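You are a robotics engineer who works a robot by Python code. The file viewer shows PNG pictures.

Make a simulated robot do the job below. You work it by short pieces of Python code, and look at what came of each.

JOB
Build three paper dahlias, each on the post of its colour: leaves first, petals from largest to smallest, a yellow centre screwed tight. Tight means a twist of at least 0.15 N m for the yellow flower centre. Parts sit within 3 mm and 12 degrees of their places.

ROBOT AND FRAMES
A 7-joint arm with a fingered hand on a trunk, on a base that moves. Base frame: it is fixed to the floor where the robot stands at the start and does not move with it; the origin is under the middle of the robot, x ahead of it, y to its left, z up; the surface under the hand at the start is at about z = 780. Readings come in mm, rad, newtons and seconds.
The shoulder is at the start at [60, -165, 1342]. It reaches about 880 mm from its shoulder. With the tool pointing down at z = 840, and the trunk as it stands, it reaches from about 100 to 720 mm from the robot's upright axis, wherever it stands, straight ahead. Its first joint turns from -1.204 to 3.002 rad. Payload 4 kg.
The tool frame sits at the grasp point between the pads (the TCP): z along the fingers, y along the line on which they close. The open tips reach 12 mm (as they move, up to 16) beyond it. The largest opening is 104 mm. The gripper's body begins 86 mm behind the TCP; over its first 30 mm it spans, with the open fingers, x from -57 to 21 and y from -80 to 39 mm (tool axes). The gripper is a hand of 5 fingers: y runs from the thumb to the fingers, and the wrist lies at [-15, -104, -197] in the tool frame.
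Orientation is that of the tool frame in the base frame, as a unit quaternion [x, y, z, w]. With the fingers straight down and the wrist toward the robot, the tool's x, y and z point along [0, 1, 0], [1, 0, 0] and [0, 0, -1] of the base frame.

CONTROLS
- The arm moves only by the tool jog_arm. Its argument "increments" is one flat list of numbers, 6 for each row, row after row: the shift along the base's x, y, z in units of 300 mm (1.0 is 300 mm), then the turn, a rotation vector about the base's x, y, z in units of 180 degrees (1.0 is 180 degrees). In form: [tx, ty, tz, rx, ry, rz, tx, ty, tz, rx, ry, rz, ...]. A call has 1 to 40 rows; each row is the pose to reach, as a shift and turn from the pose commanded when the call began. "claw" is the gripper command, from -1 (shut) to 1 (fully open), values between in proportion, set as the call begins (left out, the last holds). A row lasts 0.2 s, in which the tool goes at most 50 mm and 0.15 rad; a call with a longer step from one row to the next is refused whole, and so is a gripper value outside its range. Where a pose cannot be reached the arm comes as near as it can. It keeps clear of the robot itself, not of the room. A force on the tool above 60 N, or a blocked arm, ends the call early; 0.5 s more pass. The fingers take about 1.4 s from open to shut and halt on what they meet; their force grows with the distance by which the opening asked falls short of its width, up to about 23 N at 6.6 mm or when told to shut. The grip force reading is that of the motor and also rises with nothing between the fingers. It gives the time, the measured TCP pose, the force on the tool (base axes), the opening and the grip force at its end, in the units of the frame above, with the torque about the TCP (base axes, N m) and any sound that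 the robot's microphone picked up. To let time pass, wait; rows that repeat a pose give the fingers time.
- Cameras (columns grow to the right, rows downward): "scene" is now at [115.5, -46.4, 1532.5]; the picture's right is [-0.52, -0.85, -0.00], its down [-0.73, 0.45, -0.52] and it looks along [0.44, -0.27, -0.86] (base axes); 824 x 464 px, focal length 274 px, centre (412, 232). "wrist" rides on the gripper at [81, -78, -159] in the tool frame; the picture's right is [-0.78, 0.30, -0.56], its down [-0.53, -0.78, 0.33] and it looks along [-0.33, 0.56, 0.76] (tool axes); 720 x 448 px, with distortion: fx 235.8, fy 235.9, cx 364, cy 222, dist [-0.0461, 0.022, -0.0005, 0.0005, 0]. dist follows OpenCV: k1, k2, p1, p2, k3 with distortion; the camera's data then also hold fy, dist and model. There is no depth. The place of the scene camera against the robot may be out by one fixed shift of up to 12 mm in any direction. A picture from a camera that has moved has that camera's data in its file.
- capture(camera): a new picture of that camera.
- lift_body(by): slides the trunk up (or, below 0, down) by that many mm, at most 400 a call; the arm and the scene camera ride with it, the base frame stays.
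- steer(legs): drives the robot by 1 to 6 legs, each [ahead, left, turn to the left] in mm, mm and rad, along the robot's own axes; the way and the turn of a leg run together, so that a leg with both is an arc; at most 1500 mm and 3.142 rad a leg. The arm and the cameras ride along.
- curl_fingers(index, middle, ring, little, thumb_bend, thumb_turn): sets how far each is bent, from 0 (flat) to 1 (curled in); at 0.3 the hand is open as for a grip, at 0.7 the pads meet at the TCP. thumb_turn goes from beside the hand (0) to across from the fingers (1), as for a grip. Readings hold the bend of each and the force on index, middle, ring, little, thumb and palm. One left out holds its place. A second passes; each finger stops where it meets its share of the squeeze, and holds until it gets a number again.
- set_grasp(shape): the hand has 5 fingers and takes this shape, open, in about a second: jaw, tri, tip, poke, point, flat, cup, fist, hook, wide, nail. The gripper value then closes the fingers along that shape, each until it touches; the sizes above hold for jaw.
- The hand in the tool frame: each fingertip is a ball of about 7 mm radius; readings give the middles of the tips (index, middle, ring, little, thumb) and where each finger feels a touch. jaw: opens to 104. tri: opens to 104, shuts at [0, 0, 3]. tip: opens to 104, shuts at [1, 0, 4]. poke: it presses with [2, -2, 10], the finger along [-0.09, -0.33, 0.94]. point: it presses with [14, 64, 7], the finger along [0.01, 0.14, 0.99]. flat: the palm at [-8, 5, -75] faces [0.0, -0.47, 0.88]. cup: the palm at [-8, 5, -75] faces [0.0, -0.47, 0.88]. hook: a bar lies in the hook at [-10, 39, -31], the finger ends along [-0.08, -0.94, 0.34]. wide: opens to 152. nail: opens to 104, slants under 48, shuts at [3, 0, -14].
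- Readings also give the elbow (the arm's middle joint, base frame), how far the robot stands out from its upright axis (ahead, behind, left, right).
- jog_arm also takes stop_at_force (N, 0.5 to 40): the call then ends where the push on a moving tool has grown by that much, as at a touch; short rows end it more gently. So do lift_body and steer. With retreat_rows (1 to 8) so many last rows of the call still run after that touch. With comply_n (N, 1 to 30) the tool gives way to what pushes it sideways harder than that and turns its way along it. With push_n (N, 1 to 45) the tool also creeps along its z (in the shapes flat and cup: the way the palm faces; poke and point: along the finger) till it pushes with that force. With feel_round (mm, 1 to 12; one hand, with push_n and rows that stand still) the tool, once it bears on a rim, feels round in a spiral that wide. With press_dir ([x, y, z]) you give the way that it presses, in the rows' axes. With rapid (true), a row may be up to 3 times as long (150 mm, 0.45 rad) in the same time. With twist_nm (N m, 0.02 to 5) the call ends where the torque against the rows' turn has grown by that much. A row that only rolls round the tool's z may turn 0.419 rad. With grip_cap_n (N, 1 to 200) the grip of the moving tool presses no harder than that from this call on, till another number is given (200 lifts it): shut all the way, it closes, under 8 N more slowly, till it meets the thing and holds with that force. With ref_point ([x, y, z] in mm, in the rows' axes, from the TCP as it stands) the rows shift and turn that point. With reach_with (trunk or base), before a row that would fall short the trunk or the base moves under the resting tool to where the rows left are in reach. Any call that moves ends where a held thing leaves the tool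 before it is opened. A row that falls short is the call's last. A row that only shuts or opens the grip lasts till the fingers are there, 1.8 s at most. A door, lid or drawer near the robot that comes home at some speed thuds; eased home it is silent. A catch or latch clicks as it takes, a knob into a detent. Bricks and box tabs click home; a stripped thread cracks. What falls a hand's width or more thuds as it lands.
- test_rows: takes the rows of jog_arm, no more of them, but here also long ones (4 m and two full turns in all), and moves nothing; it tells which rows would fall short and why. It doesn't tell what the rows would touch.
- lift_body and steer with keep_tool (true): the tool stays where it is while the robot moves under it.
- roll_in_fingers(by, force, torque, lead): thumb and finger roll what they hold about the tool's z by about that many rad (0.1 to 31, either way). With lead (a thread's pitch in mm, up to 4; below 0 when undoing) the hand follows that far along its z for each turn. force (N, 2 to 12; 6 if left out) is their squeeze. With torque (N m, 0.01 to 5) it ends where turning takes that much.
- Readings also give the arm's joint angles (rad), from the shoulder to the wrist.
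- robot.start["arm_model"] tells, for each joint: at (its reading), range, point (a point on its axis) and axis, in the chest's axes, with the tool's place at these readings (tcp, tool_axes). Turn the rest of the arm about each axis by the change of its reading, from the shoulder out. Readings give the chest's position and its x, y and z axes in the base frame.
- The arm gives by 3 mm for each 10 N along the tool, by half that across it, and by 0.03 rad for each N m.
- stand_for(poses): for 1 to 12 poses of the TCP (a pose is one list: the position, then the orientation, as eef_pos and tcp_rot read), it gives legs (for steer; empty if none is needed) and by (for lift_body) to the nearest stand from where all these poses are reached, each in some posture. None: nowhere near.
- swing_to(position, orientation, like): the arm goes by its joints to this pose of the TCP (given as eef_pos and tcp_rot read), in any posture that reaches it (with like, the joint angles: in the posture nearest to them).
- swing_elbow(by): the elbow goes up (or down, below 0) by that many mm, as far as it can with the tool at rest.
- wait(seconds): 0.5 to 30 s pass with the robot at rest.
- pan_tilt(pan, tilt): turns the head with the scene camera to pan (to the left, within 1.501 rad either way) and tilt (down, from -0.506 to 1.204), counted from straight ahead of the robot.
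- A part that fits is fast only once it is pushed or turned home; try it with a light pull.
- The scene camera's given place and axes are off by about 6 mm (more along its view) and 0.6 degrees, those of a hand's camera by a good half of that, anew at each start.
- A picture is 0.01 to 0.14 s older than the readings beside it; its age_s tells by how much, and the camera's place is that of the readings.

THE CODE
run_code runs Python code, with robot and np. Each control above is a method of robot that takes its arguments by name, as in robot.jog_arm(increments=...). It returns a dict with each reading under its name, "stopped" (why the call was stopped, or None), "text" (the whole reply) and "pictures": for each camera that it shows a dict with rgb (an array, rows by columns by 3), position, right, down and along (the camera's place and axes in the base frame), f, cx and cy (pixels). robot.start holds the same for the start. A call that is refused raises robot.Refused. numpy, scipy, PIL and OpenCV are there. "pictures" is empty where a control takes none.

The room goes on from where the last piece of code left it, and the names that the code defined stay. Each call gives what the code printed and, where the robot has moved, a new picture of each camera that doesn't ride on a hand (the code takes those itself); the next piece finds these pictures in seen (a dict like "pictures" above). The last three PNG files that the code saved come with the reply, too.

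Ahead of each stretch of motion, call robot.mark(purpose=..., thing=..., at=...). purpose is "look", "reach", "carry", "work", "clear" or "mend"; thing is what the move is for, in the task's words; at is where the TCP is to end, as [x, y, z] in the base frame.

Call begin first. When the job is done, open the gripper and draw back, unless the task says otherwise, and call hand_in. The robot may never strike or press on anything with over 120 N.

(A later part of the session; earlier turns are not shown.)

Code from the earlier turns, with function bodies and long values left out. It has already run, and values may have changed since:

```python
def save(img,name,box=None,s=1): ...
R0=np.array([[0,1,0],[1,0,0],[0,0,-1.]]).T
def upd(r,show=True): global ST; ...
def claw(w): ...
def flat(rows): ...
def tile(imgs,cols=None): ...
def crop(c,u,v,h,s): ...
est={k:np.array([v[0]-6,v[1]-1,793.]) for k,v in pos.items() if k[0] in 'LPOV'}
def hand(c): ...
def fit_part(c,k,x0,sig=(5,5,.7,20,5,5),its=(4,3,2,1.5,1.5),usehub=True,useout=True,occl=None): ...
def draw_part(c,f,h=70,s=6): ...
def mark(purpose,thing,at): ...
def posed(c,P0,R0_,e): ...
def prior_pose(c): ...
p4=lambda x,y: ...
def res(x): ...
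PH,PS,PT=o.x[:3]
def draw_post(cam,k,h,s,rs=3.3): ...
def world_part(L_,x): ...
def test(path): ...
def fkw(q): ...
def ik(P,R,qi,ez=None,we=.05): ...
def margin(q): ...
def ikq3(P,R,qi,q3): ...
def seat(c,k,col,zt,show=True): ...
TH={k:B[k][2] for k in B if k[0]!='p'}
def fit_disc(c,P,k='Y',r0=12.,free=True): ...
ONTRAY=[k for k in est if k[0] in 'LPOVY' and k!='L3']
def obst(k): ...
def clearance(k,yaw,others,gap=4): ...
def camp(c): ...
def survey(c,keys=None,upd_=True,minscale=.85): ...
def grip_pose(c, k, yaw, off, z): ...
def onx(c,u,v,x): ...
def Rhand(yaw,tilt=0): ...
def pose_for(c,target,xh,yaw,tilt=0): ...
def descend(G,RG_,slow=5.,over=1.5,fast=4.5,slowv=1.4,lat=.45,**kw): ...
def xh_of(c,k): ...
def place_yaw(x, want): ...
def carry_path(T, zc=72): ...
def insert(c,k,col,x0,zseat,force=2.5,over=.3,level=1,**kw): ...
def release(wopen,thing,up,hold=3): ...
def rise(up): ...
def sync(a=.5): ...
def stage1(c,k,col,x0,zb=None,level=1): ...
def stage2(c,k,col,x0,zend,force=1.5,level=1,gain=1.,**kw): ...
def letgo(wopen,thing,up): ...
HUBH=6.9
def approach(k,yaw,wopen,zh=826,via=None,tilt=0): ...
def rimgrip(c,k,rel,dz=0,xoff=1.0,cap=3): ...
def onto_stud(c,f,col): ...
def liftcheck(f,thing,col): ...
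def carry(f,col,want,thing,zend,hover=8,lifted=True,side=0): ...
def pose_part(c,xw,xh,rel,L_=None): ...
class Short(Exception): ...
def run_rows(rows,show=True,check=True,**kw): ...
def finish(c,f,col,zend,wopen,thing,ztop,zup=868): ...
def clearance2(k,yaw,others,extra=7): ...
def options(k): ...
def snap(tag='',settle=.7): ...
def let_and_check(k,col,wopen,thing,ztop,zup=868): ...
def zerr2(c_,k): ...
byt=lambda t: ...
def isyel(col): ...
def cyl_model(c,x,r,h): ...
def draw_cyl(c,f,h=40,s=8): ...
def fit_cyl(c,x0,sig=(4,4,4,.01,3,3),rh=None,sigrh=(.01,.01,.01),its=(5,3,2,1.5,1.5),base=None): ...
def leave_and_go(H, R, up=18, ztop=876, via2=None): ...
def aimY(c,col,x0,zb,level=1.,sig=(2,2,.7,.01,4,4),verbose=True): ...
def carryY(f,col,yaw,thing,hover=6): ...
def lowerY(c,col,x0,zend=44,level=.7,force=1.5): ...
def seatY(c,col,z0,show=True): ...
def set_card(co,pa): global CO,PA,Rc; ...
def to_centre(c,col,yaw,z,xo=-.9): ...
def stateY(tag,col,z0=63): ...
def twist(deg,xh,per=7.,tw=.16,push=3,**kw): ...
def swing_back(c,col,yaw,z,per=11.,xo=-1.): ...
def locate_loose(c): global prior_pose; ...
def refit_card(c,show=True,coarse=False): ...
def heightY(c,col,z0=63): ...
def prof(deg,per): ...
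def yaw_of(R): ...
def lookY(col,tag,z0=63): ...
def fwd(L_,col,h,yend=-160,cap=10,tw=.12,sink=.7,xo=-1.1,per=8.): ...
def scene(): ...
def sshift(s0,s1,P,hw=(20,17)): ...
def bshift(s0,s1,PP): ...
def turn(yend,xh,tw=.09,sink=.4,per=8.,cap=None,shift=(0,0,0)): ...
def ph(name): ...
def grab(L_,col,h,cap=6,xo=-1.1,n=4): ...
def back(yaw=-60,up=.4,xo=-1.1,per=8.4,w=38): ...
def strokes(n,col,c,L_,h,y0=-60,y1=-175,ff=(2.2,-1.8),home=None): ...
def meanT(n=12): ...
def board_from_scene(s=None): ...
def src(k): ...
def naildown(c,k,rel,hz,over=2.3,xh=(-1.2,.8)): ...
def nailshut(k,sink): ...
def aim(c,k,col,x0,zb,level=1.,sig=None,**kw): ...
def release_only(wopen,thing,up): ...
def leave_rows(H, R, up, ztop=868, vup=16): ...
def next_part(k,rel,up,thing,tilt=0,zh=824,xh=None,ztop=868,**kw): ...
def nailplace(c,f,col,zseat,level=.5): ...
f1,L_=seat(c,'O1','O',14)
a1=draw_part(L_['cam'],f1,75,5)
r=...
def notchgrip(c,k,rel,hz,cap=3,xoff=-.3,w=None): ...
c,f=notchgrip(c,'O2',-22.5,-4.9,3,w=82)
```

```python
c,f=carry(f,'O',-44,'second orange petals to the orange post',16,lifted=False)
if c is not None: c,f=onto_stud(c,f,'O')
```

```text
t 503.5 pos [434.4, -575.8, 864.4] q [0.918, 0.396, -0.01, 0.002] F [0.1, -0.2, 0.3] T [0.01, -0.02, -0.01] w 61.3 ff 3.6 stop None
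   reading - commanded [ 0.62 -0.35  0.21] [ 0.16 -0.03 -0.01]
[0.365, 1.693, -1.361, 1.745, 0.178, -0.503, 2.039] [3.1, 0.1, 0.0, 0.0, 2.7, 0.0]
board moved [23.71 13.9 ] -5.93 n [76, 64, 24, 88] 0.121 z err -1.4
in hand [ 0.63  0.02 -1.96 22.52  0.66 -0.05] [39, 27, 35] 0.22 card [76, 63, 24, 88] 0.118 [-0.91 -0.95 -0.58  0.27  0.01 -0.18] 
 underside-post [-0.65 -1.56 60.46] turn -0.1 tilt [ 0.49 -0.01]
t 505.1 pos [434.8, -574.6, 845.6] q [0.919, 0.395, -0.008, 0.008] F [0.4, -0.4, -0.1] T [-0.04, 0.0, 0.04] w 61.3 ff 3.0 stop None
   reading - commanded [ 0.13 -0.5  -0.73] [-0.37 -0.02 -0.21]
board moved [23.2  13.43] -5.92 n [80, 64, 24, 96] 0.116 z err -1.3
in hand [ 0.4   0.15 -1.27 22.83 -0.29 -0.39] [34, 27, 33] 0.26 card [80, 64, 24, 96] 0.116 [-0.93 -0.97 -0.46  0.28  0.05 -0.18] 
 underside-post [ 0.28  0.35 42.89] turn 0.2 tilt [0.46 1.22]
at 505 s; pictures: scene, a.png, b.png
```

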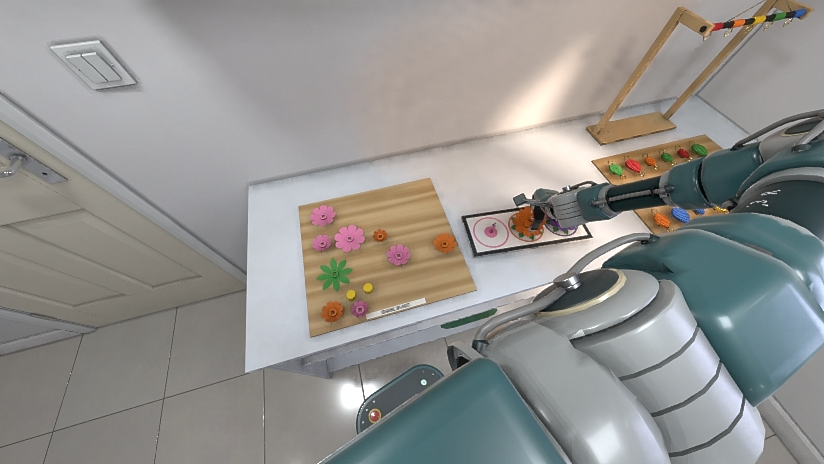

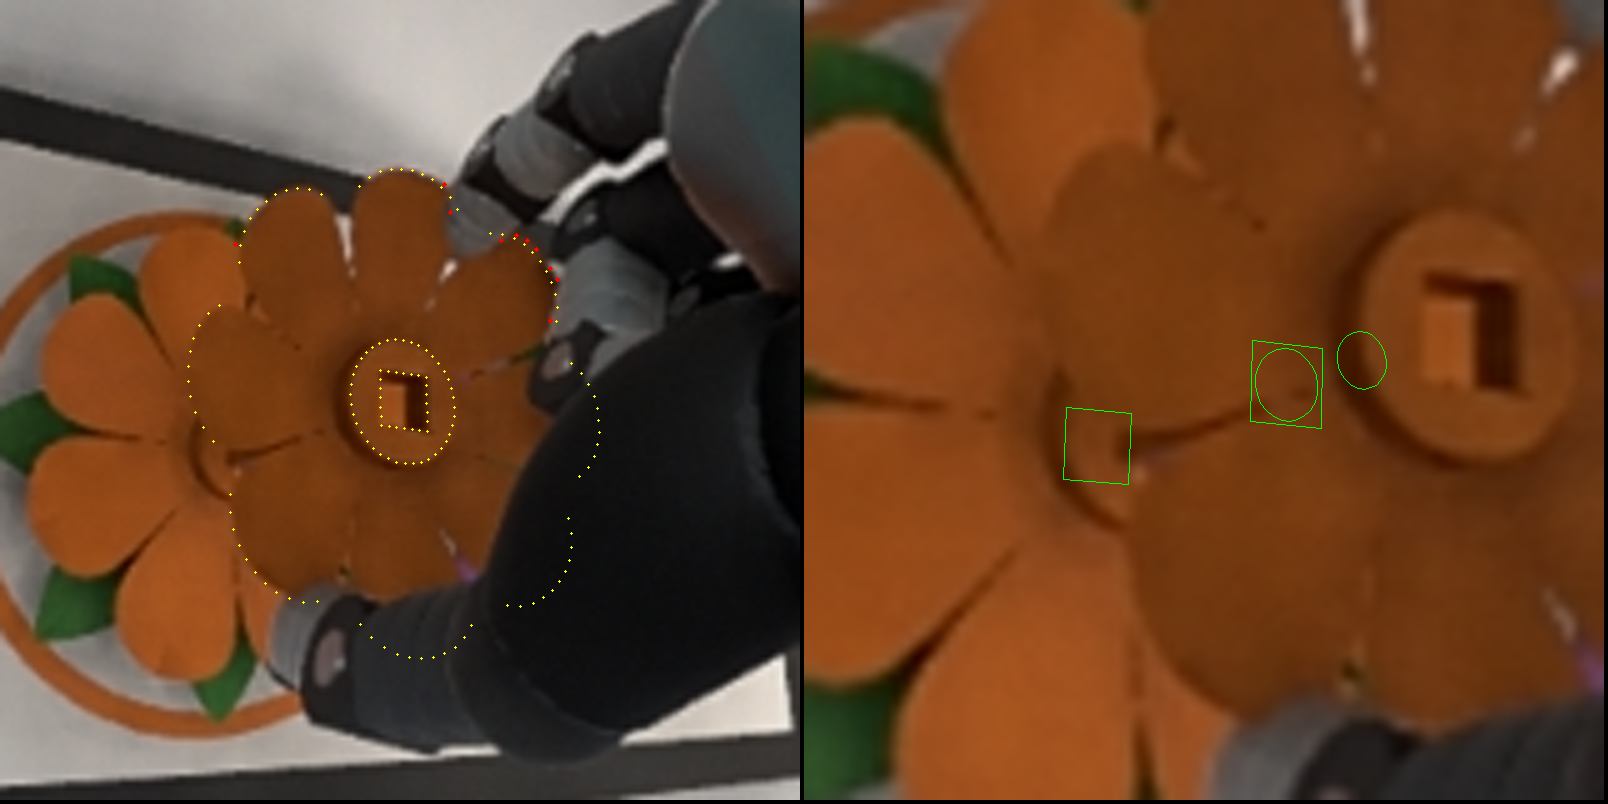

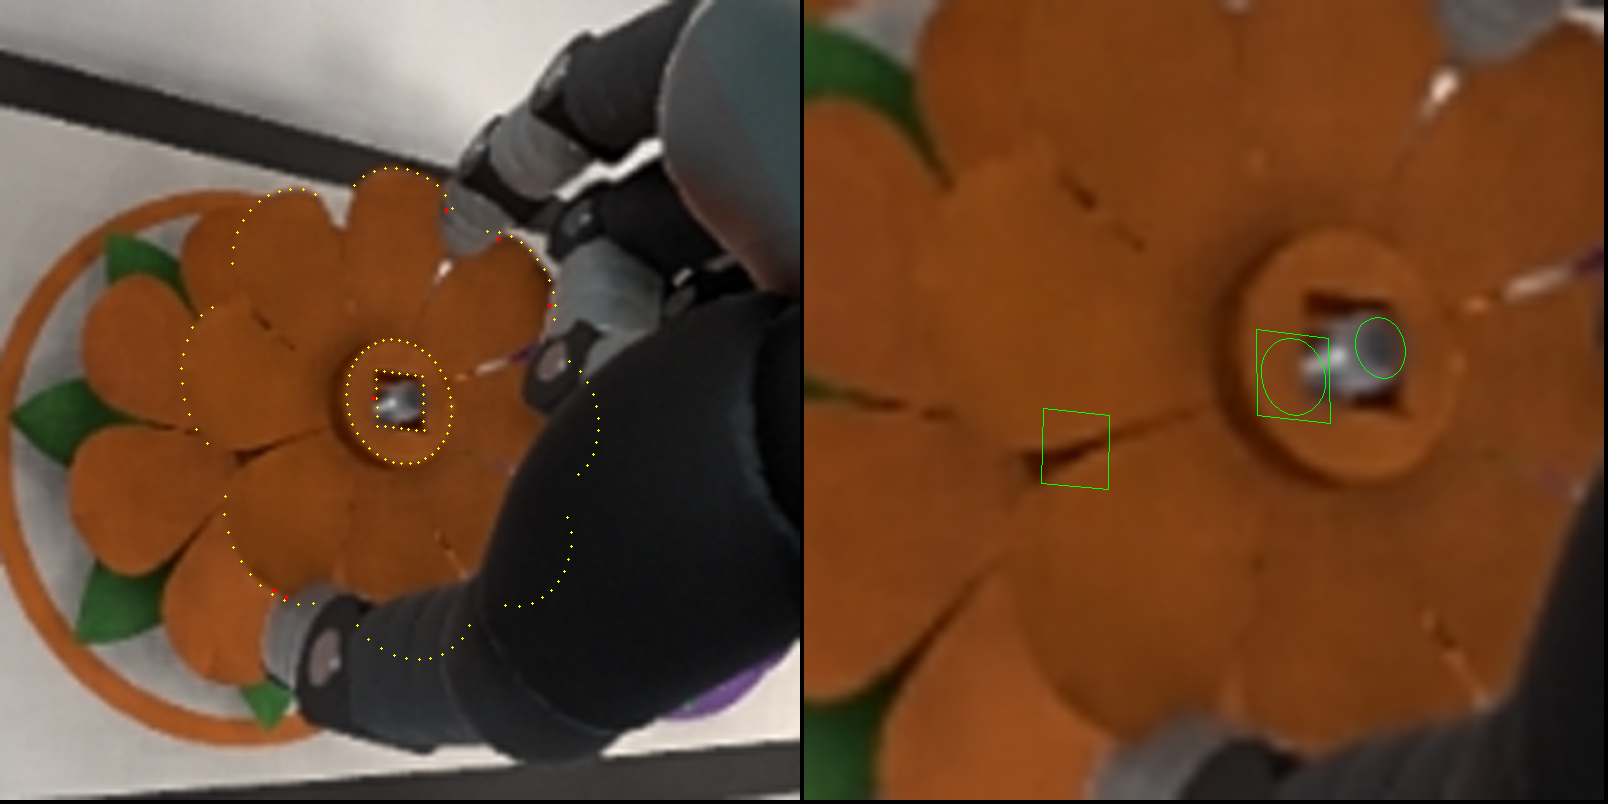

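```python
def ringdown(c,f,col,zend,wopen,thing,ztop,force=2.):
    k=f['k']; r=stage2(c,k,col,f['x'],zend,force=force)
    c=snap(k+' inserted'); T,RT,f2,L_,d=aim(c,k,col,f['x'],zend,level=0,its=(5,4,3,2,1.5)); a1=draw_part(hand(c),f2,70,5)
    if d[2]>PS-2.2 or d[2]>zend+6:
        print('NOT DOWN'); save(tile([a1,draw_post(L_['cam'],col,35,10)]),'b.png'); return c,f2,False
    r=release_only(wopen,thing,30)
    if k in ONTRAY: ONTRAY.remove(k)
    c=snap(k+' let go'); f3,L_=seat(c,k,col,ztop); save(tile([a1,draw_part(L_['cam'],f3,70,5)]),'b.png')
    return c,f3,max(r['finger forces'])<1.5
c,f,ok=ringdown(c,f,'O',18.5,71,'second orange petals',21); options('O3')
```

```text
t 507.8 pos [434.3, -573.9, 821.5] q [0.918, 0.396, -0.001, 0.0] F [0.2, 0.2, -0.1] T [-0.02, 0.01, -0.01] w 61.3 ff 3.2 stop stopped in row 9: the force on the tool changed by as much as was asked; the commanded pose now lies on the row's line, as far along as the tool got
   reading - commanded [-0.05  0.86 -0.22] [-0.33  0.16  0.11]
underside now about 18.5 aimed 18.5 [0.353, 1.588, -1.403, 1.637, 0.04, -0.482, 2.175] [3.3, 0.0, 0.1, 0.0, 3.1, 0.1]
board moved [23.4  14.11] -5.95 n [83, 69, 22, 89] 0.12 z err -0.9
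in hand [ 0.36  0.31 -1.8  22.59  1.9  -0.26] [23, 20, 37] 0.24 card [83, 69, 22, 89] 0.12 [-0.89 -0.99 -0.11  0.03 -0.03 -0.18] 
 underside-post [ 0.04  0.14 18.35] turn -0.1 tilt [-1.5  -1.35]
t 509.5 pos [434.2, -574.1, 821.7] q [0.918, 0.396, -0.001, 0.0] F [-0.3, 0.4, -0.3] T [-0.01, -0.01, 0.0] w 70.0 ff 0.0 stop None
   reading - commanded [-0.15  0.66 -0.02] [-0.33  0.16  0.11]
[0.0, 0.0, 0.0, 0.0, 0.0, 0.0] 70.0
seat O2 [-0.42 -0.19 21.4  -0.77  1.08 -0.99] [21, 14, 46] 0.28
O3 [ 513.38 -326.77] [(-90.0, -105, -111, 58.7, 'P3'), (-45.0, -60, -66, 41.5, 'Y3'), (0.0, -15, -21, 19.2, 'Y3'), (45.0, 30, 24, 35.9, 'Y3')]
at 510 s; pictures: scene, b.png
```

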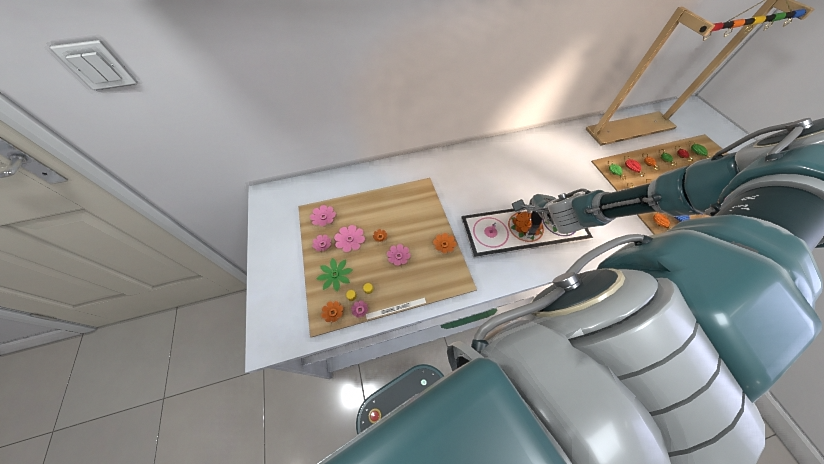

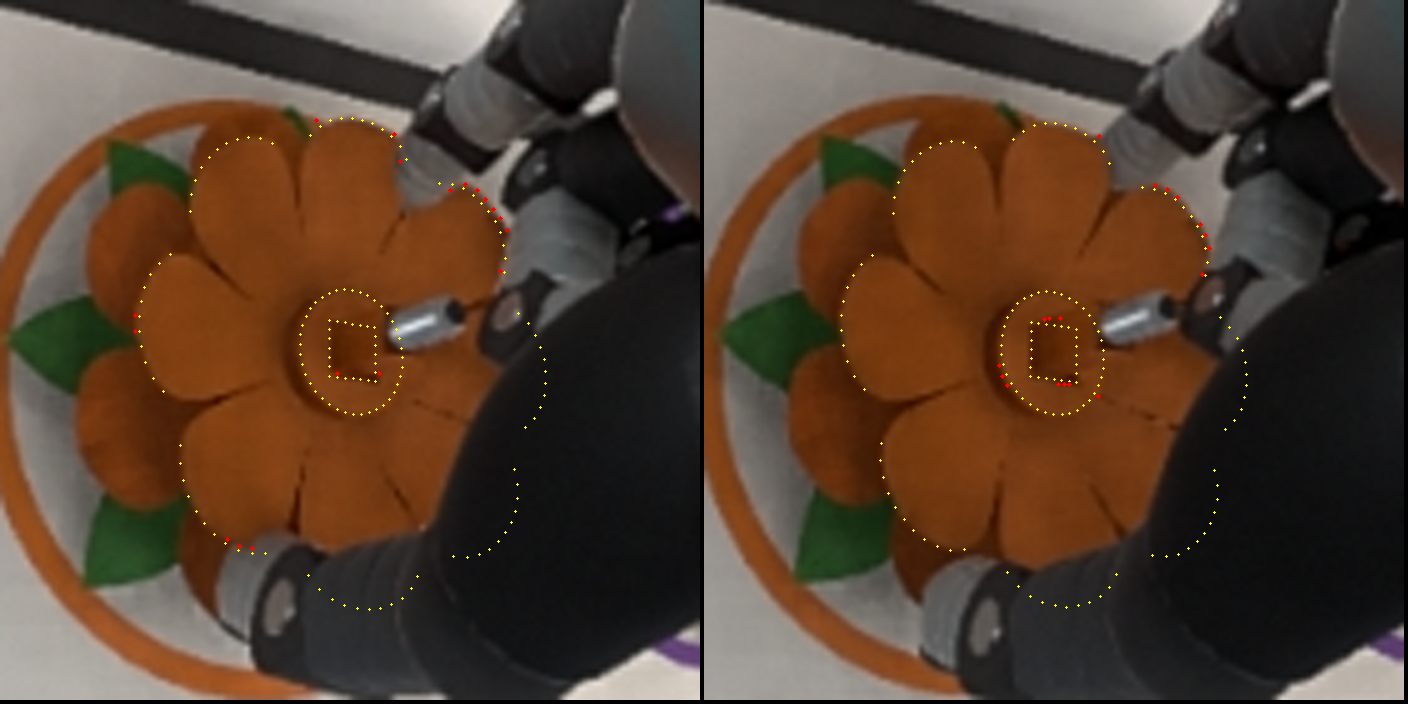

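```python
ONTRAY.remove('Y3') if 'Y3' in ONTRAY else None
c=next_part('O3',-45,42,'third orange petals',zh=824,ztop=872)
if c is not None: c,f=notchgrip(c,'O3',-45,-5.7,3)
```

```text
t 513.1 pos [513.1, -327.9, 823.3] q [0.966, 0.258, 0.0, 0.0] F [0.2, 1.4, 0.6] T [-0.02, 0.02, -0.02] w 70.0 ff 0.0 stop None
   reading - commanded [-0.28 -1.13 -0.7 ] [ 0.    0.   -0.13]
[0.482, 1.11, -1.248, 1.965, 0.267, -1.468, 2.143] [0.0, 0.0, 0.0, 0.0, 0.0, 0.0]
P3 [ 548.54 -191.83] moved [-0.44 -1.09] th -14.7 -14.7 [40, 28, 88] 0.19
O3 [ 513.1  -327.74] moved [-0.28 -0.97] th -14.8 -15.0 [37, 28, 82] 0.17
t 514.7 pos [513.3, -326.7, 800.1] q [0.966, 0.258, 0.0, 0.0] F [-0.6, 0.3, -0.3] T [-0.02, 0.01, 0.0] w 70.0 ff 0.0 stop None
   reading - commanded [-0.02  1.02  0.87] [ 0.    0.   -0.36]
[0.1, 0.0, 0.1, 0.0, 0.1, 0.0] [0.4, 41.8, 3.9] [-0.4, -42.8, 3.4]
[ 0.36 -0.45 -5.91 45.15 -0.   -0.  ] 
 [-1.08  0.61 -6.15 45.34  0.33 -0.14] [29, 28, 59] 0.2
t 516.3 pos [513.4, -326.5, 800.3] q [0.966, 0.258, -0.001, -0.001] F [-0.9, 0.3, 0.5] T [0.03, -0.01, -0.04] w 54.3 ff 3.0 stop None
   reading - commanded [0.08 1.22 1.07] [ 0.08  0.14 -0.36]
[2.7, 0.0, 0.1, 0.1, 2.9, 0.0] [0.5, 33.0, 3.7] [0.5, -37.5, 2.7] [[-0.1, 29.2, 0.8], None, None, None, [-0.4, -32.8, 0.8]]
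[-1.91  0.05 -5.85 44.58 -1.01 -0.41] [30, 28, 51] 0.2
at 516 s; pictures: scene, a.png
```

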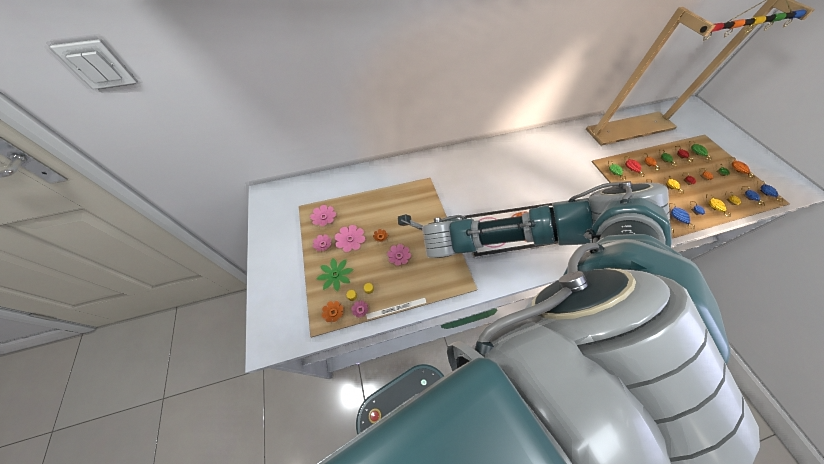

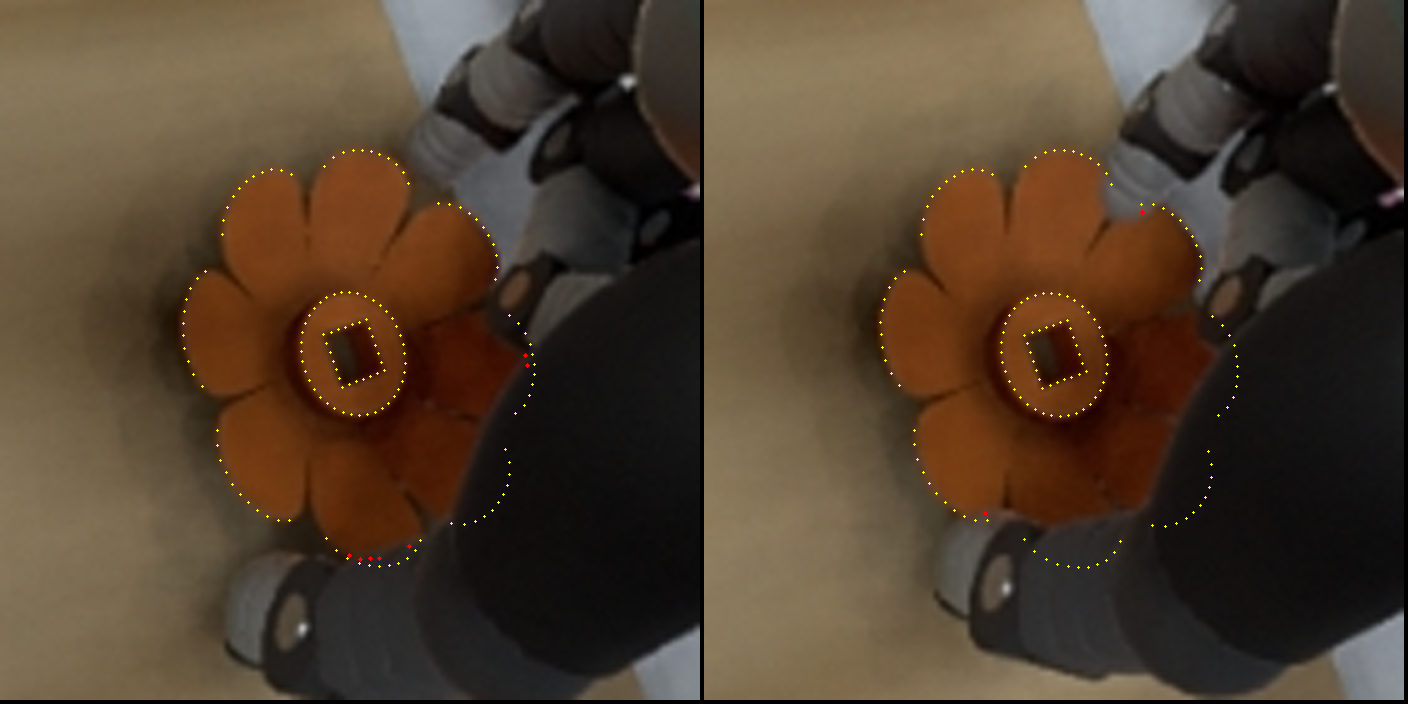

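```python
c,f=carry(f,'O',-66,'third orange petals to the orange post',24,lifted=False)
if c is not None: c,f=onto_stud(c,f,'O')
if c is not None:
    zend=max(21.3,24.6+11.7+f['x'][2]-HUBH+.2); print('zend',zend)
    c,f,ok=ringdown(c,f,'O',zend,62,'third orange petals',28)
options('O4')
```

```text
t 519.1 pos [434.1, -576.5, 867.4] q [0.977, 0.211, 0.009, -0.005] F [0.4, 1.1, -0.1] T [0.02, 0.02, 0.01] w 54.2 ff 3.1 stop None
   reading - commanded [-0.62  0.66 -0.45] [-0.01 -0.14 -0.13]
[0.309, 1.662, -1.239, 1.778, 0.422, -0.757, 2.161] [2.7, 0.0, 0.0, 0.0, 2.8, 0.0]
board moved [23.73 14.87] -5.91 n [77, 63, 24, 77] 0.118 z err -1.3
in hand [-2.15  0.09 -5.35 44.65 -1.49 -0.51] [40, 16, 42] 0.2 card [77, 63, 24, 77] 0.12 [-0.76 -0.93 -0.34  0.14 -0.21 -0.19] 
 underside-post [-1.6  -0.97 60.49] turn -0.3 tilt [0.08 0.16]
t 520.7 pos [436.5, -576.0, 849.0] q [0.977, 0.214, 0.01, -0.005] F [0.2, 0.2, 0.6] T [-0.01, 0.02, 0.01] w 54.2 ff 3.0 stop None
   reading - commanded [ 0.52 -0.   -0.51] [-0.04 -0.11  0.02]
board moved [23.16 14.52] -6.08 n [78, 63, 24, 73] 0.123 z err -0.8
in hand [-2.46  0.37 -4.77 44.2  -1.8  -0.6 ] [40, 28, 36] 0.22 card [78, 63, 24, 73] 0.124 [-0.81 -0.98  0.12  0.08 -0.09 -0.18] 
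 underside-post [ 0.97  0.35 43.28] turn -0.2 tilt [0.35 0.39]
zend 24.828650410801455
t 522.8 pos [434.9, -576.2, 831.0] q [0.976, 0.216, 0.009, -0.005] F [0.3, 0.3, 2.1] T [0.01, -0.02, 0.0] w 53.9 ff 3.4 stop None
   reading - commanded [-0.    0.4   0.25] [-0.27  0.29  0.02]
underside now about 24.8 aimed 24.828650410801455 [0.288, 1.571, -1.255, 1.689, 0.354, -0.738, 2.197] [3.8, 0.1, 0.0, 0.1, 3.5, 0.1]
board moved [23.1  14.53] -5.87 n [76, 64, 24, 71] 0.122 z err -0.6
in hand [-2.63  0.45 -4.49 44.5  -1.31 -0.03] [33, 20, 49] 0.25 card [76, 64, 24, 71] 0.123 [-0.84 -1.01  0.26  0.   -0.08 -0.18] 
 underside-post [-0.31  0.18 25.33] turn 0.1 tilt [ 0.06 -0.34]
t 524.5 pos [434.5, -576.3, 830.5] q [0.976, 0.216, 0.009, -0.005] F [-0.3, 0.1, -0.7] T [-0.01, 0.0, 0.0] w 62.8 ff 0.0 stop None
   reading - commanded [-0.4   0.3  -0.25] [-0.27  0.29  0.02]
[0.0, 0.0, 0.0, 0.1, 0.1, 0.0] 62.8
seat O3 [-0.14  0.05 28.62  1.21  1.18 -0.3 ] [32, 16, 48] 0.24
O4 [493.71  35.3 ] [(-67.5, -73, -88, 7.5, 'Y1'), (-22.5, -28, -43, 16.7, 'L1'), (22.5, 17, 2, 22.8, 'P5'), (67.5, 62, 47, 5.4, 'P5')]
at 524 s; pictures: scene, a.png, b.png
```

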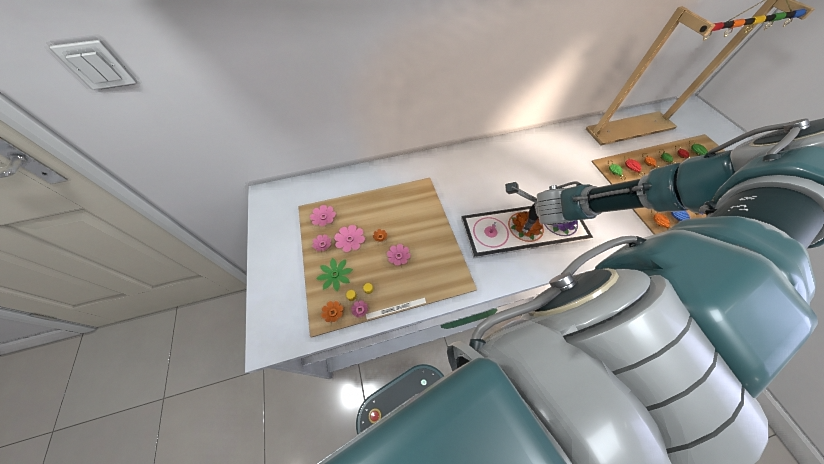

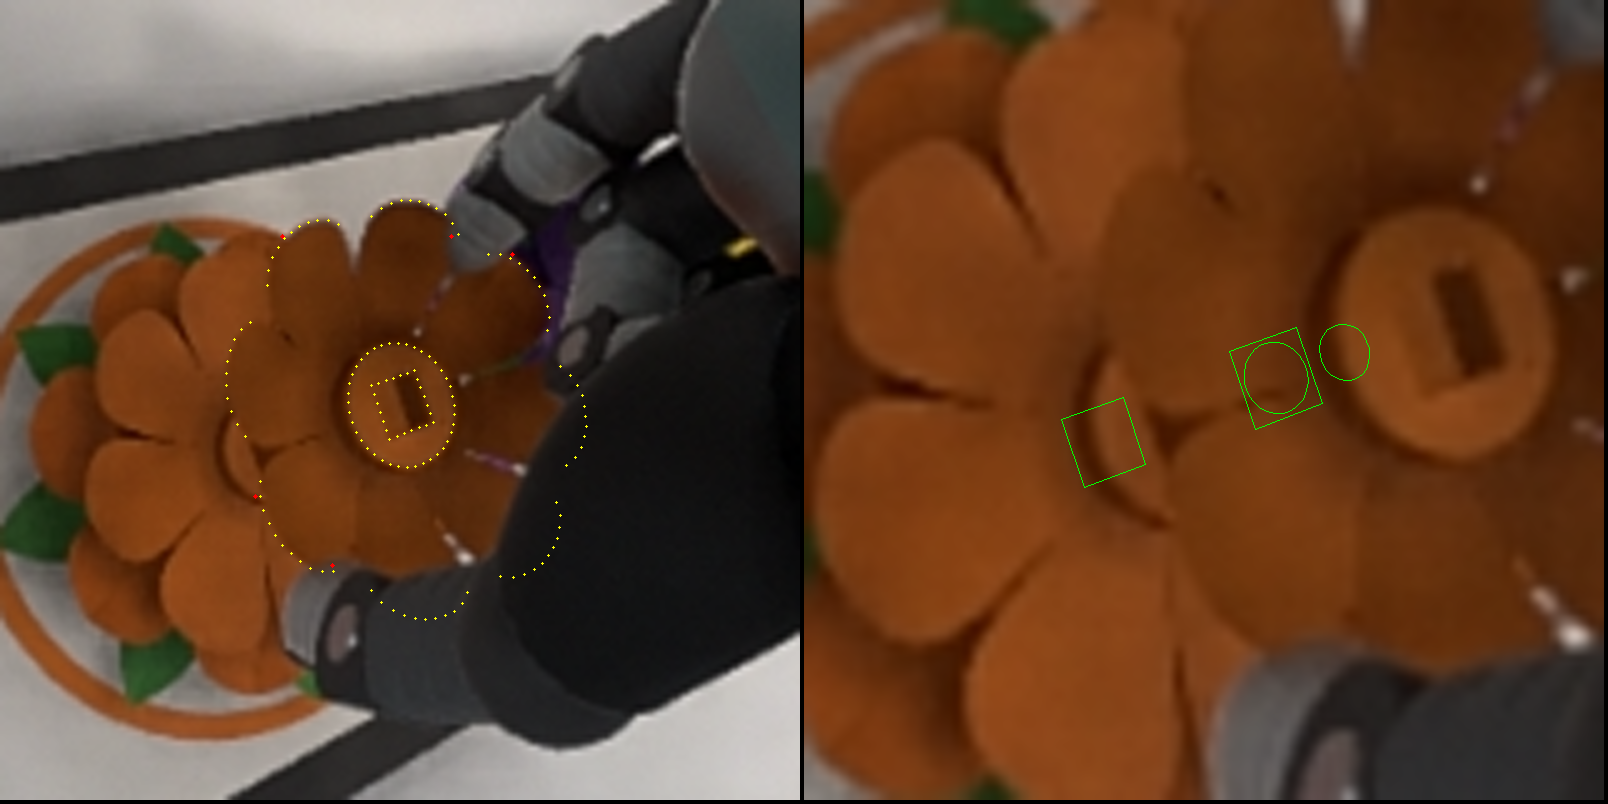

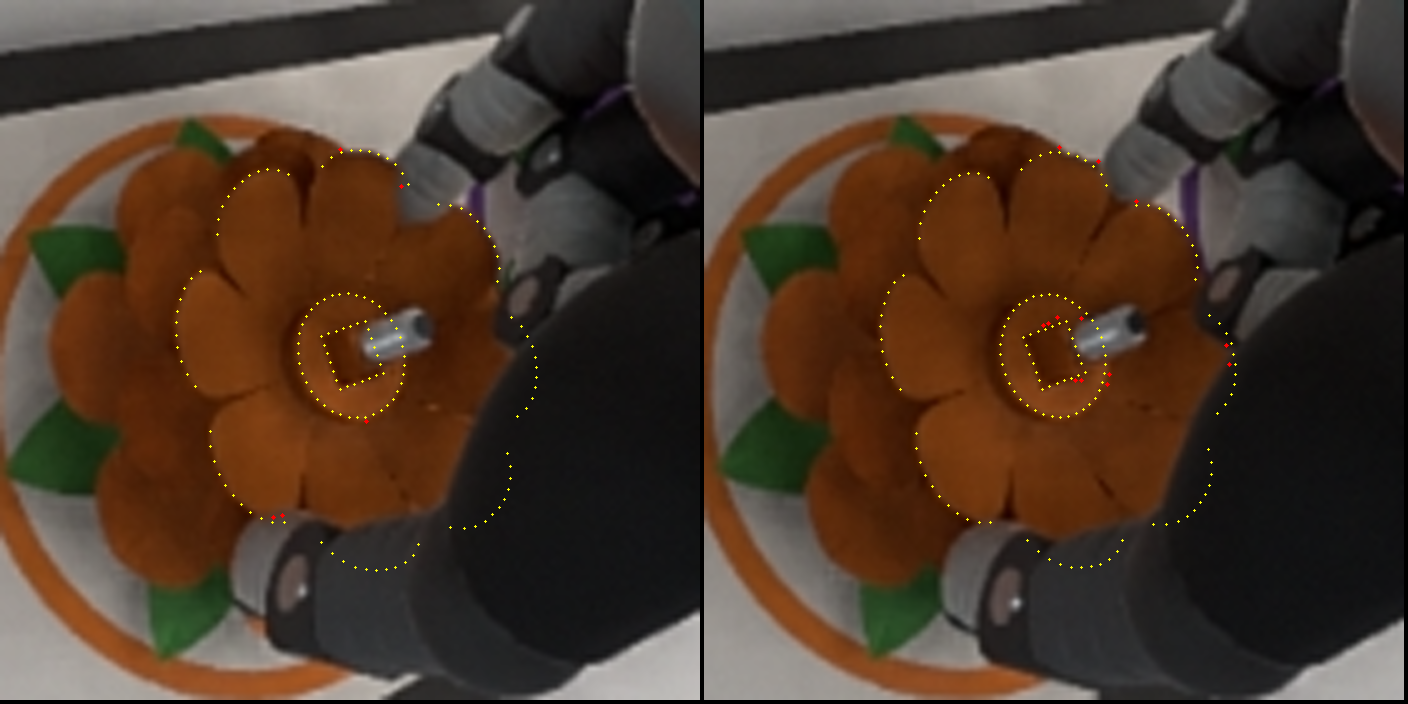

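```python
def next_part(k,rel,up,thing,tilt=0,zh=824,xh=None,ztop=872,yaw=None,**kw):
    yaw=TH[k]+rel if yaw is None else yaw
    R=Rhand(yaw,tilt)@R0; H=np.r_[est[k][:2],zh] if xh is None else pose_for(None,est[k],xh,yaw,tilt)[0]+[0,0,36]
    rows=leave_rows(H,R,up,ztop); t=robot.test_rows(increments=flat(np.r_[rows,rows[-1:]-[0,0,(27 if xh is None else 39)/300,0,0,0]]))['text'].split('\n')[0]
    if 'every row' not in t: print(t); return None
    mark('reach',thing,np.r_[est[k][:2],800 if xh is None else 784]); r=run_rows(rows,**kw); print(r['joint angles'],r['finger forces']); sync(.5)
    c=snap('over '+k); sv=survey(c,minscale=.8)
    if k[0]!='Y' and k not in sv: print('NOT SEEN',k); return None
    return c
c=next_part('O4',-22.5,33,'fourth orange petals')
if c is not None: c,f=notchgrip(c,'O4',-22.5,-6.9,3,w=57)
```

```text
t 530.2 pos [493.6, 34.2, 824.9] q [0.858, 0.514, -0.002, 0.0] F [-0.1, -0.4, -0.9] T [-0.01, 0.02, 0.01] w 62.8 ff 0.1 stop None
   reading - commanded [-0.11 -1.1   0.9 ] [-0.12  0.2   0.01]
[0.564, 0.297, -1.494, 1.845, -0.024, -1.836, 1.897] [0.0, 0.0, 0.1, 0.0, 0.0, 0.1]
O4 [494.17  34.38] moved [ 0.46 -0.93] th -5.6 -5.7 [40, 28, 87] 0.16
t 531.9 pos [495.8, 35.3, 800.6] q [0.858, 0.514, 0.004, -0.002] F [-1.1, 0.0, -1.2] T [0.01, -0.02, 0.03] w 54.6 ff 0.0 stop None
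   reading - commanded [1.34 0.79 0.57] [ 0.4  -0.23 -0.07]
[0.1, 0.1, 0.0, 0.0, 0.1, 0.1] [1.0, 35.3, 3.7] [-0.1, -35.8, 2.6]
[-0.6  -0.95 -6.55 22.53 -0.28  0.03] 
 [-0.5  -0.38 -6.67 22.43 -0.65 -0.11] [40, 28, 66] 0.18
t 533.5 pos [495.9, 35.1, 800.6] q [0.858, 0.514, 0.004, -0.002] F [-0.1, -0.4, -0.2] T [0.02, -0.02, -0.02] w 43.9 ff 3.2 stop None
   reading - commanded [1.44 0.59 0.57] [ 0.4  -0.23 -0.07]
[2.7, 0.0, 0.0, 0.0, 2.9, 0.0] [0.1, 28.8, 3.7] [0.0, -30.2, 2.7] [[0.9, 26.4, -0.5], None, None, None, [0.5, -25.0, 0.6]]
[ 0.13  0.25 -4.19 23.29 -2.37 -2.2 ] [40, 28, 51] 0.16
at 534 s; pictures: scene, a.png
```

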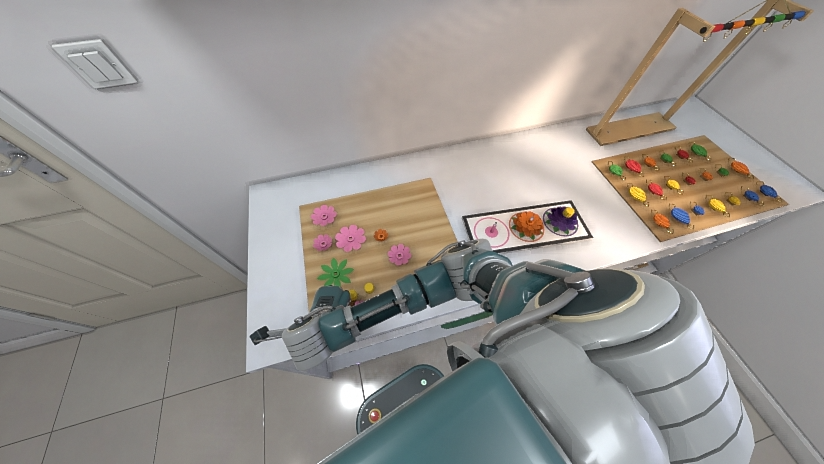

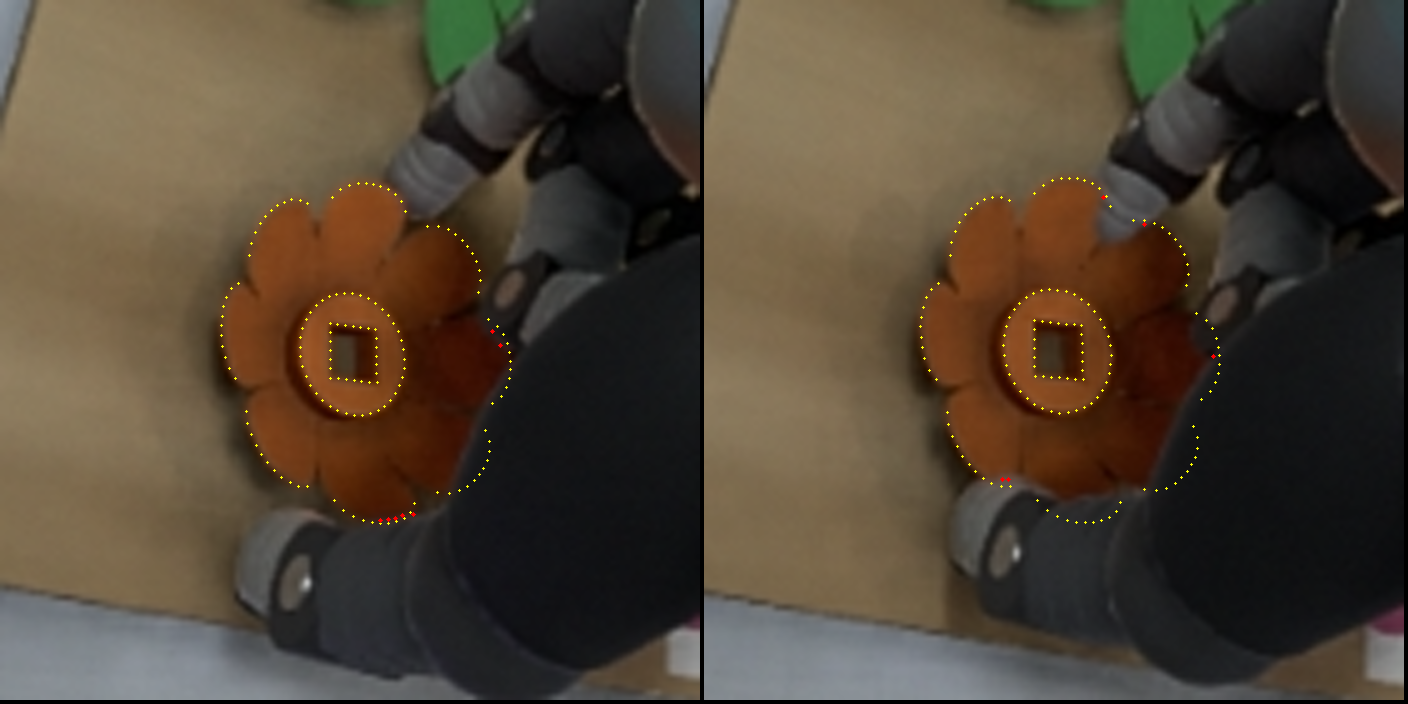

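```python
c,f=carry(f,'O',-44,'fourth orange petals to the orange post',33,lifted=False)
if c is not None: c,f=onto_stud(c,f,'O')
if c is not None:
    zend=44.9+f['x'][2]-HUBH; print('zend',zend)
    c,f,ok=ringdown(c,f,'O',zend,53,'fourth orange petals',35)
options('O5')
```

```text
t 538.6 pos [433.0, -575.7, 866.0] q [0.92, 0.391, 0.013, -0.022] F [0.9, -0.4, 0.4] T [0.01, 0.02, 0.0] w 44.3 ff 3.0 stop None
   reading - commanded [-0.48 -0.47 -0.2 ] [-0.33 -0.32  0.17]
[0.33, 1.71, -1.34, 1.723, 0.178, -0.412, 2.094] [2.5, 0.0, 0.0, 0.1, 2.6, 0.1]
board moved [23.54 14.06] -5.9 n [81, 63, 24, 98] 0.113 z err -0.8
in hand [ 0.47  0.44 -3.43 22.57 -3.49 -1.29] [40, 28, 50] 0.19 card [81, 63, 24, 98] 0.113 [-0.88 -0.98  0.07  0.21 -0.04 -0.18] 
 underside-post [-1.42 -1.04 61.35] turn -0.7 tilt [1.15 0.21]
t 540.3 pos [436.0, -574.9, 846.2] q [0.918, 0.397, 0.022, -0.022] F [-0.3, 0.7, -0.4] T [-0.03, -0.03, -0.01] w 44.3 ff 2.8 stop None
   reading - commanded [ 1.55 -0.42 -1.07] [0.03 0.02 0.08]
board moved [23.53 13.62] -6.01 n [88, 68, 25, 99] 0.118 z err -1.2
in hand [ 0.32  0.57 -3.12 22.39 -4.23 -1.49] [37, 26, 29] 0.2 card [88, 68, 25, 99] 0.118 [-0.89 -0.98 -0.41  0.32 -0.01 -0.18] 
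 underside-post [ 0.8   0.48 41.89] turn -0.1 tilt [0.49 0.49]
zend 34.88188978677183
t 541.7 pos [432.8, -574.0, 839.3] q [0.917, 0.397, 0.026, -0.026] F [0.8, 0.0, 0.4] T [0.01, 0.0, -0.03] w 44.3 ff 3.0 stop None
   reading - commanded [-0.79  1.16 -0.74] [0.3  0.26 0.09]
underside now about 34.9 aimed 34.88188978677183 [0.353, 1.646, -1.401, 1.655, 0.017, -0.38, 2.243] [2.4, 0.1, 0.0, 0.1, 2.5, 0.0]
board moved [23.05 13.54] -5.96 n [87, 68, 24, 96] 0.115 z err -0.7
in hand [ 0.21  0.86 -2.51 21.69 -4.33 -1.28] [31, 19, 39] 0.19 card [87, 68, 24, 96] 0.116 [-0.91 -0.98  0.09  0.26  0.02 -0.18] 
 underside-post [-0.64  0.99 35.97] turn -0.8 tilt [ 0.37 -0.01]
t 543.5 pos [432.8, -574.2, 839.5] q [0.917, 0.397, 0.026, -0.025] F [0.6, 1.1, -0.2] T [-0.01, 0.01, 0.01] w 51.8 ff 0.1 stop None
   reading - commanded [-0.79  0.96 -0.54] [0.19 0.21 0.09]
[0.0, 0.1, 0.1, 0.1, 0.1, 0.1] 51.8
seat O4 [-0.41  0.47 36.8  -0.61 -2.08 -1.33] [35, 18, 70] 0.21
O5 [ 632.12 -173.75] [(-90.0, -132, -111, 11.6, 'P1'), (-45.0, -87, -66, 13.2, 'P1'), (0.0, -42, -21, 32.1, 'P3'), (45.0, 3, 24, 14.9, 'P3')]
at 544 s; pictures: scene, a.png, b.png
```

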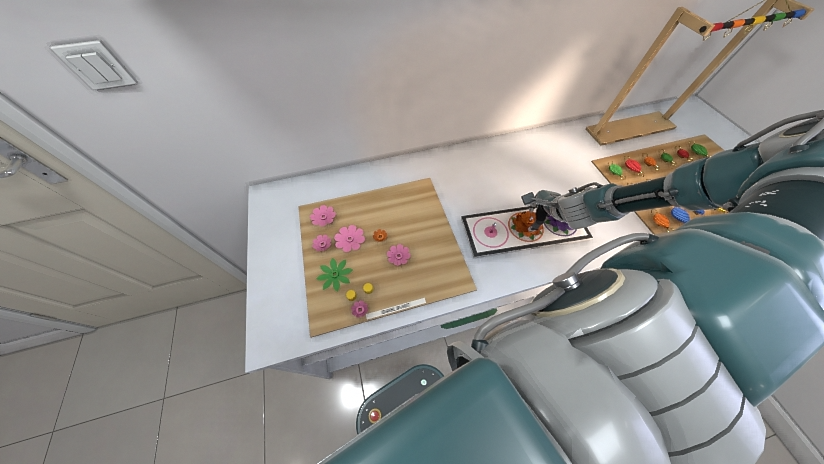

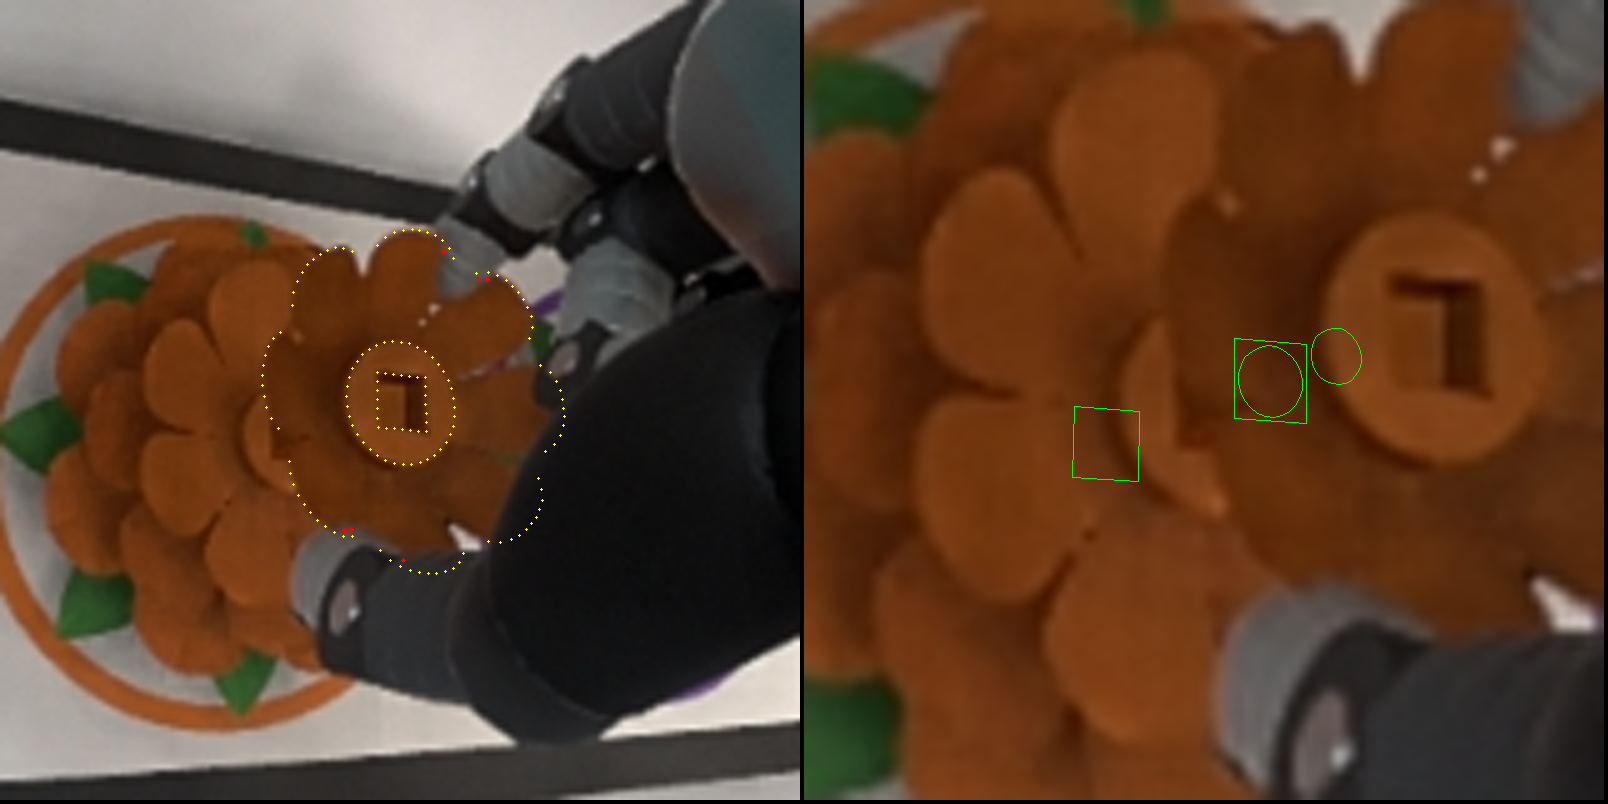

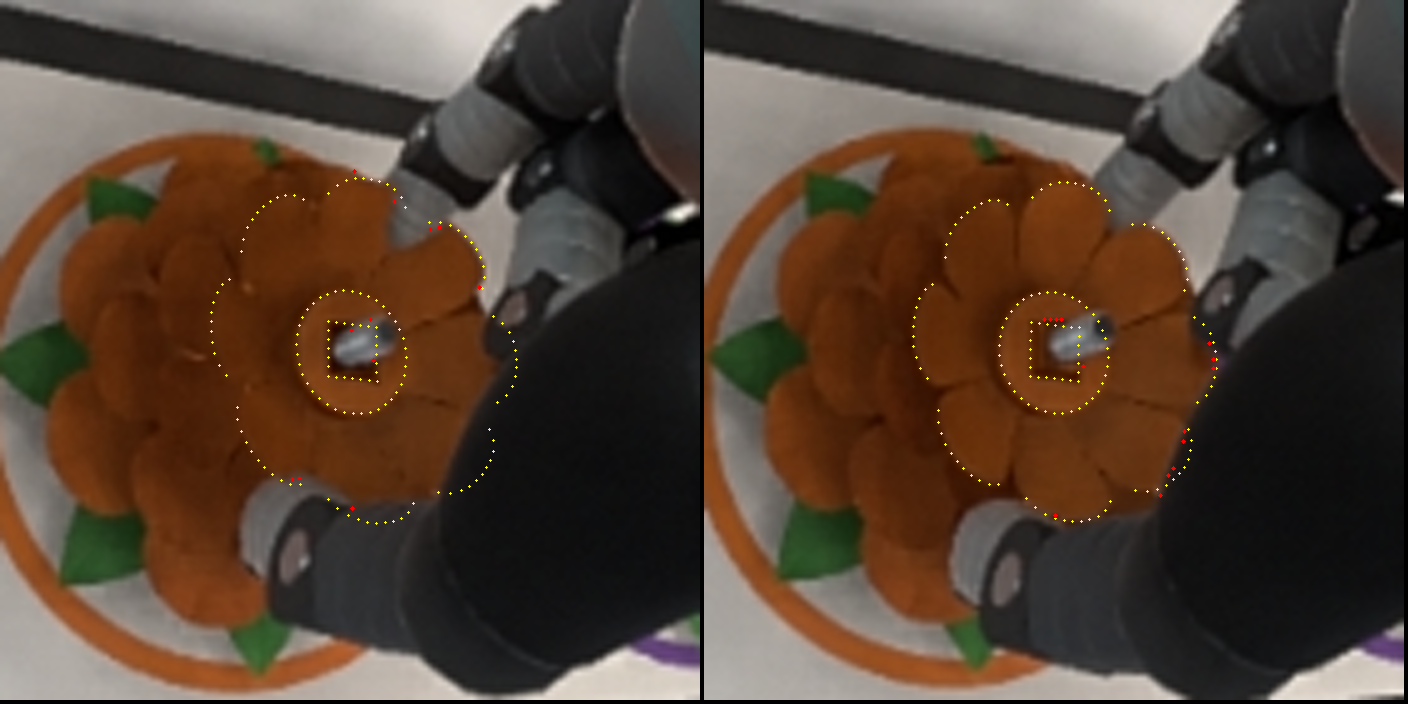

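```python
c=next_part('O5',-45,24,'smallest orange petals')
if c is not None: c,f=notchgrip(c,'O5',-45,-7.4,2.2,w=45)
```

```text
t 547.7 pos [633.4, -172.4, 823.0] q [1.0, 0.025, 0.0, 0.0] F [-0.8, 0.2, -0.1] T [0.01, -0.03, 0.02] w 51.8 ff 0.2 stop None
   reading - commanded [ 1.28  1.35 -1.  ] [ 0.    0.   -0.05]
[0.752, 0.461, -1.213, 1.417, 0.424, -1.885, 2.37] [0.0, 0.0, 0.0, 0.1, 0.0, 0.0]
P1 [673.74 -91.23] moved [0.44 1.33] th -14.7 -14.4 [40, 28, 83] 0.23
O5 [ 633.39 -172.82] moved [1.27 0.94] th -42.1 -42.1 [1, 28, 85] 0.2
t 549.4 pos [633.4, -174.7, 801.0] q [1.0, 0.025, -0.001, 0.001] F [-0.3, -0.2, 0.2] T [-0.04, -0.01, 0.03] w 44.5 ff 0.1 stop None
   reading - commanded [ 0.32 -1.25 -0.01] [-0.12  0.11 -0.1 ]
[0.1, 0.0, 0.0, 0.0, 0.0, 0.0] [-0.7, 28.8, 3.7] [-0.1, -31.1, 2.9]
[-1.26  0.22 -7.25 45.04  0.06  0.06] 
 [-0.36  0.13 -7.37 45.67 -0.25 -0.65] [0, 28, 75] 0.18
t 551.0 pos [633.4, -174.5, 801.1] q [1.0, 0.025, 0.0, 0.001] F [-0.4, 0.5, 0.7] T [0.03, 0.04, -0.04] w 37.6 ff 2.4 stop None
   reading - commanded [ 0.32 -1.05  0.09] [-0.11 -0.   -0.1 ]
[1.9, 0.1, 0.0, 0.1, 1.9, 0.0] [-0.3, 26.4, 3.9] [0.3, -26.1, 2.8] [[-0.1, 21.2, 2.4], None, None, None, [-0.8, -20.4, 1.2]]
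[-0.02 -0.44 -7.21 44.45 -2.38  0.79] [0, 28, 67] 0.2
at 551 s; pictures: scene, a.png
```

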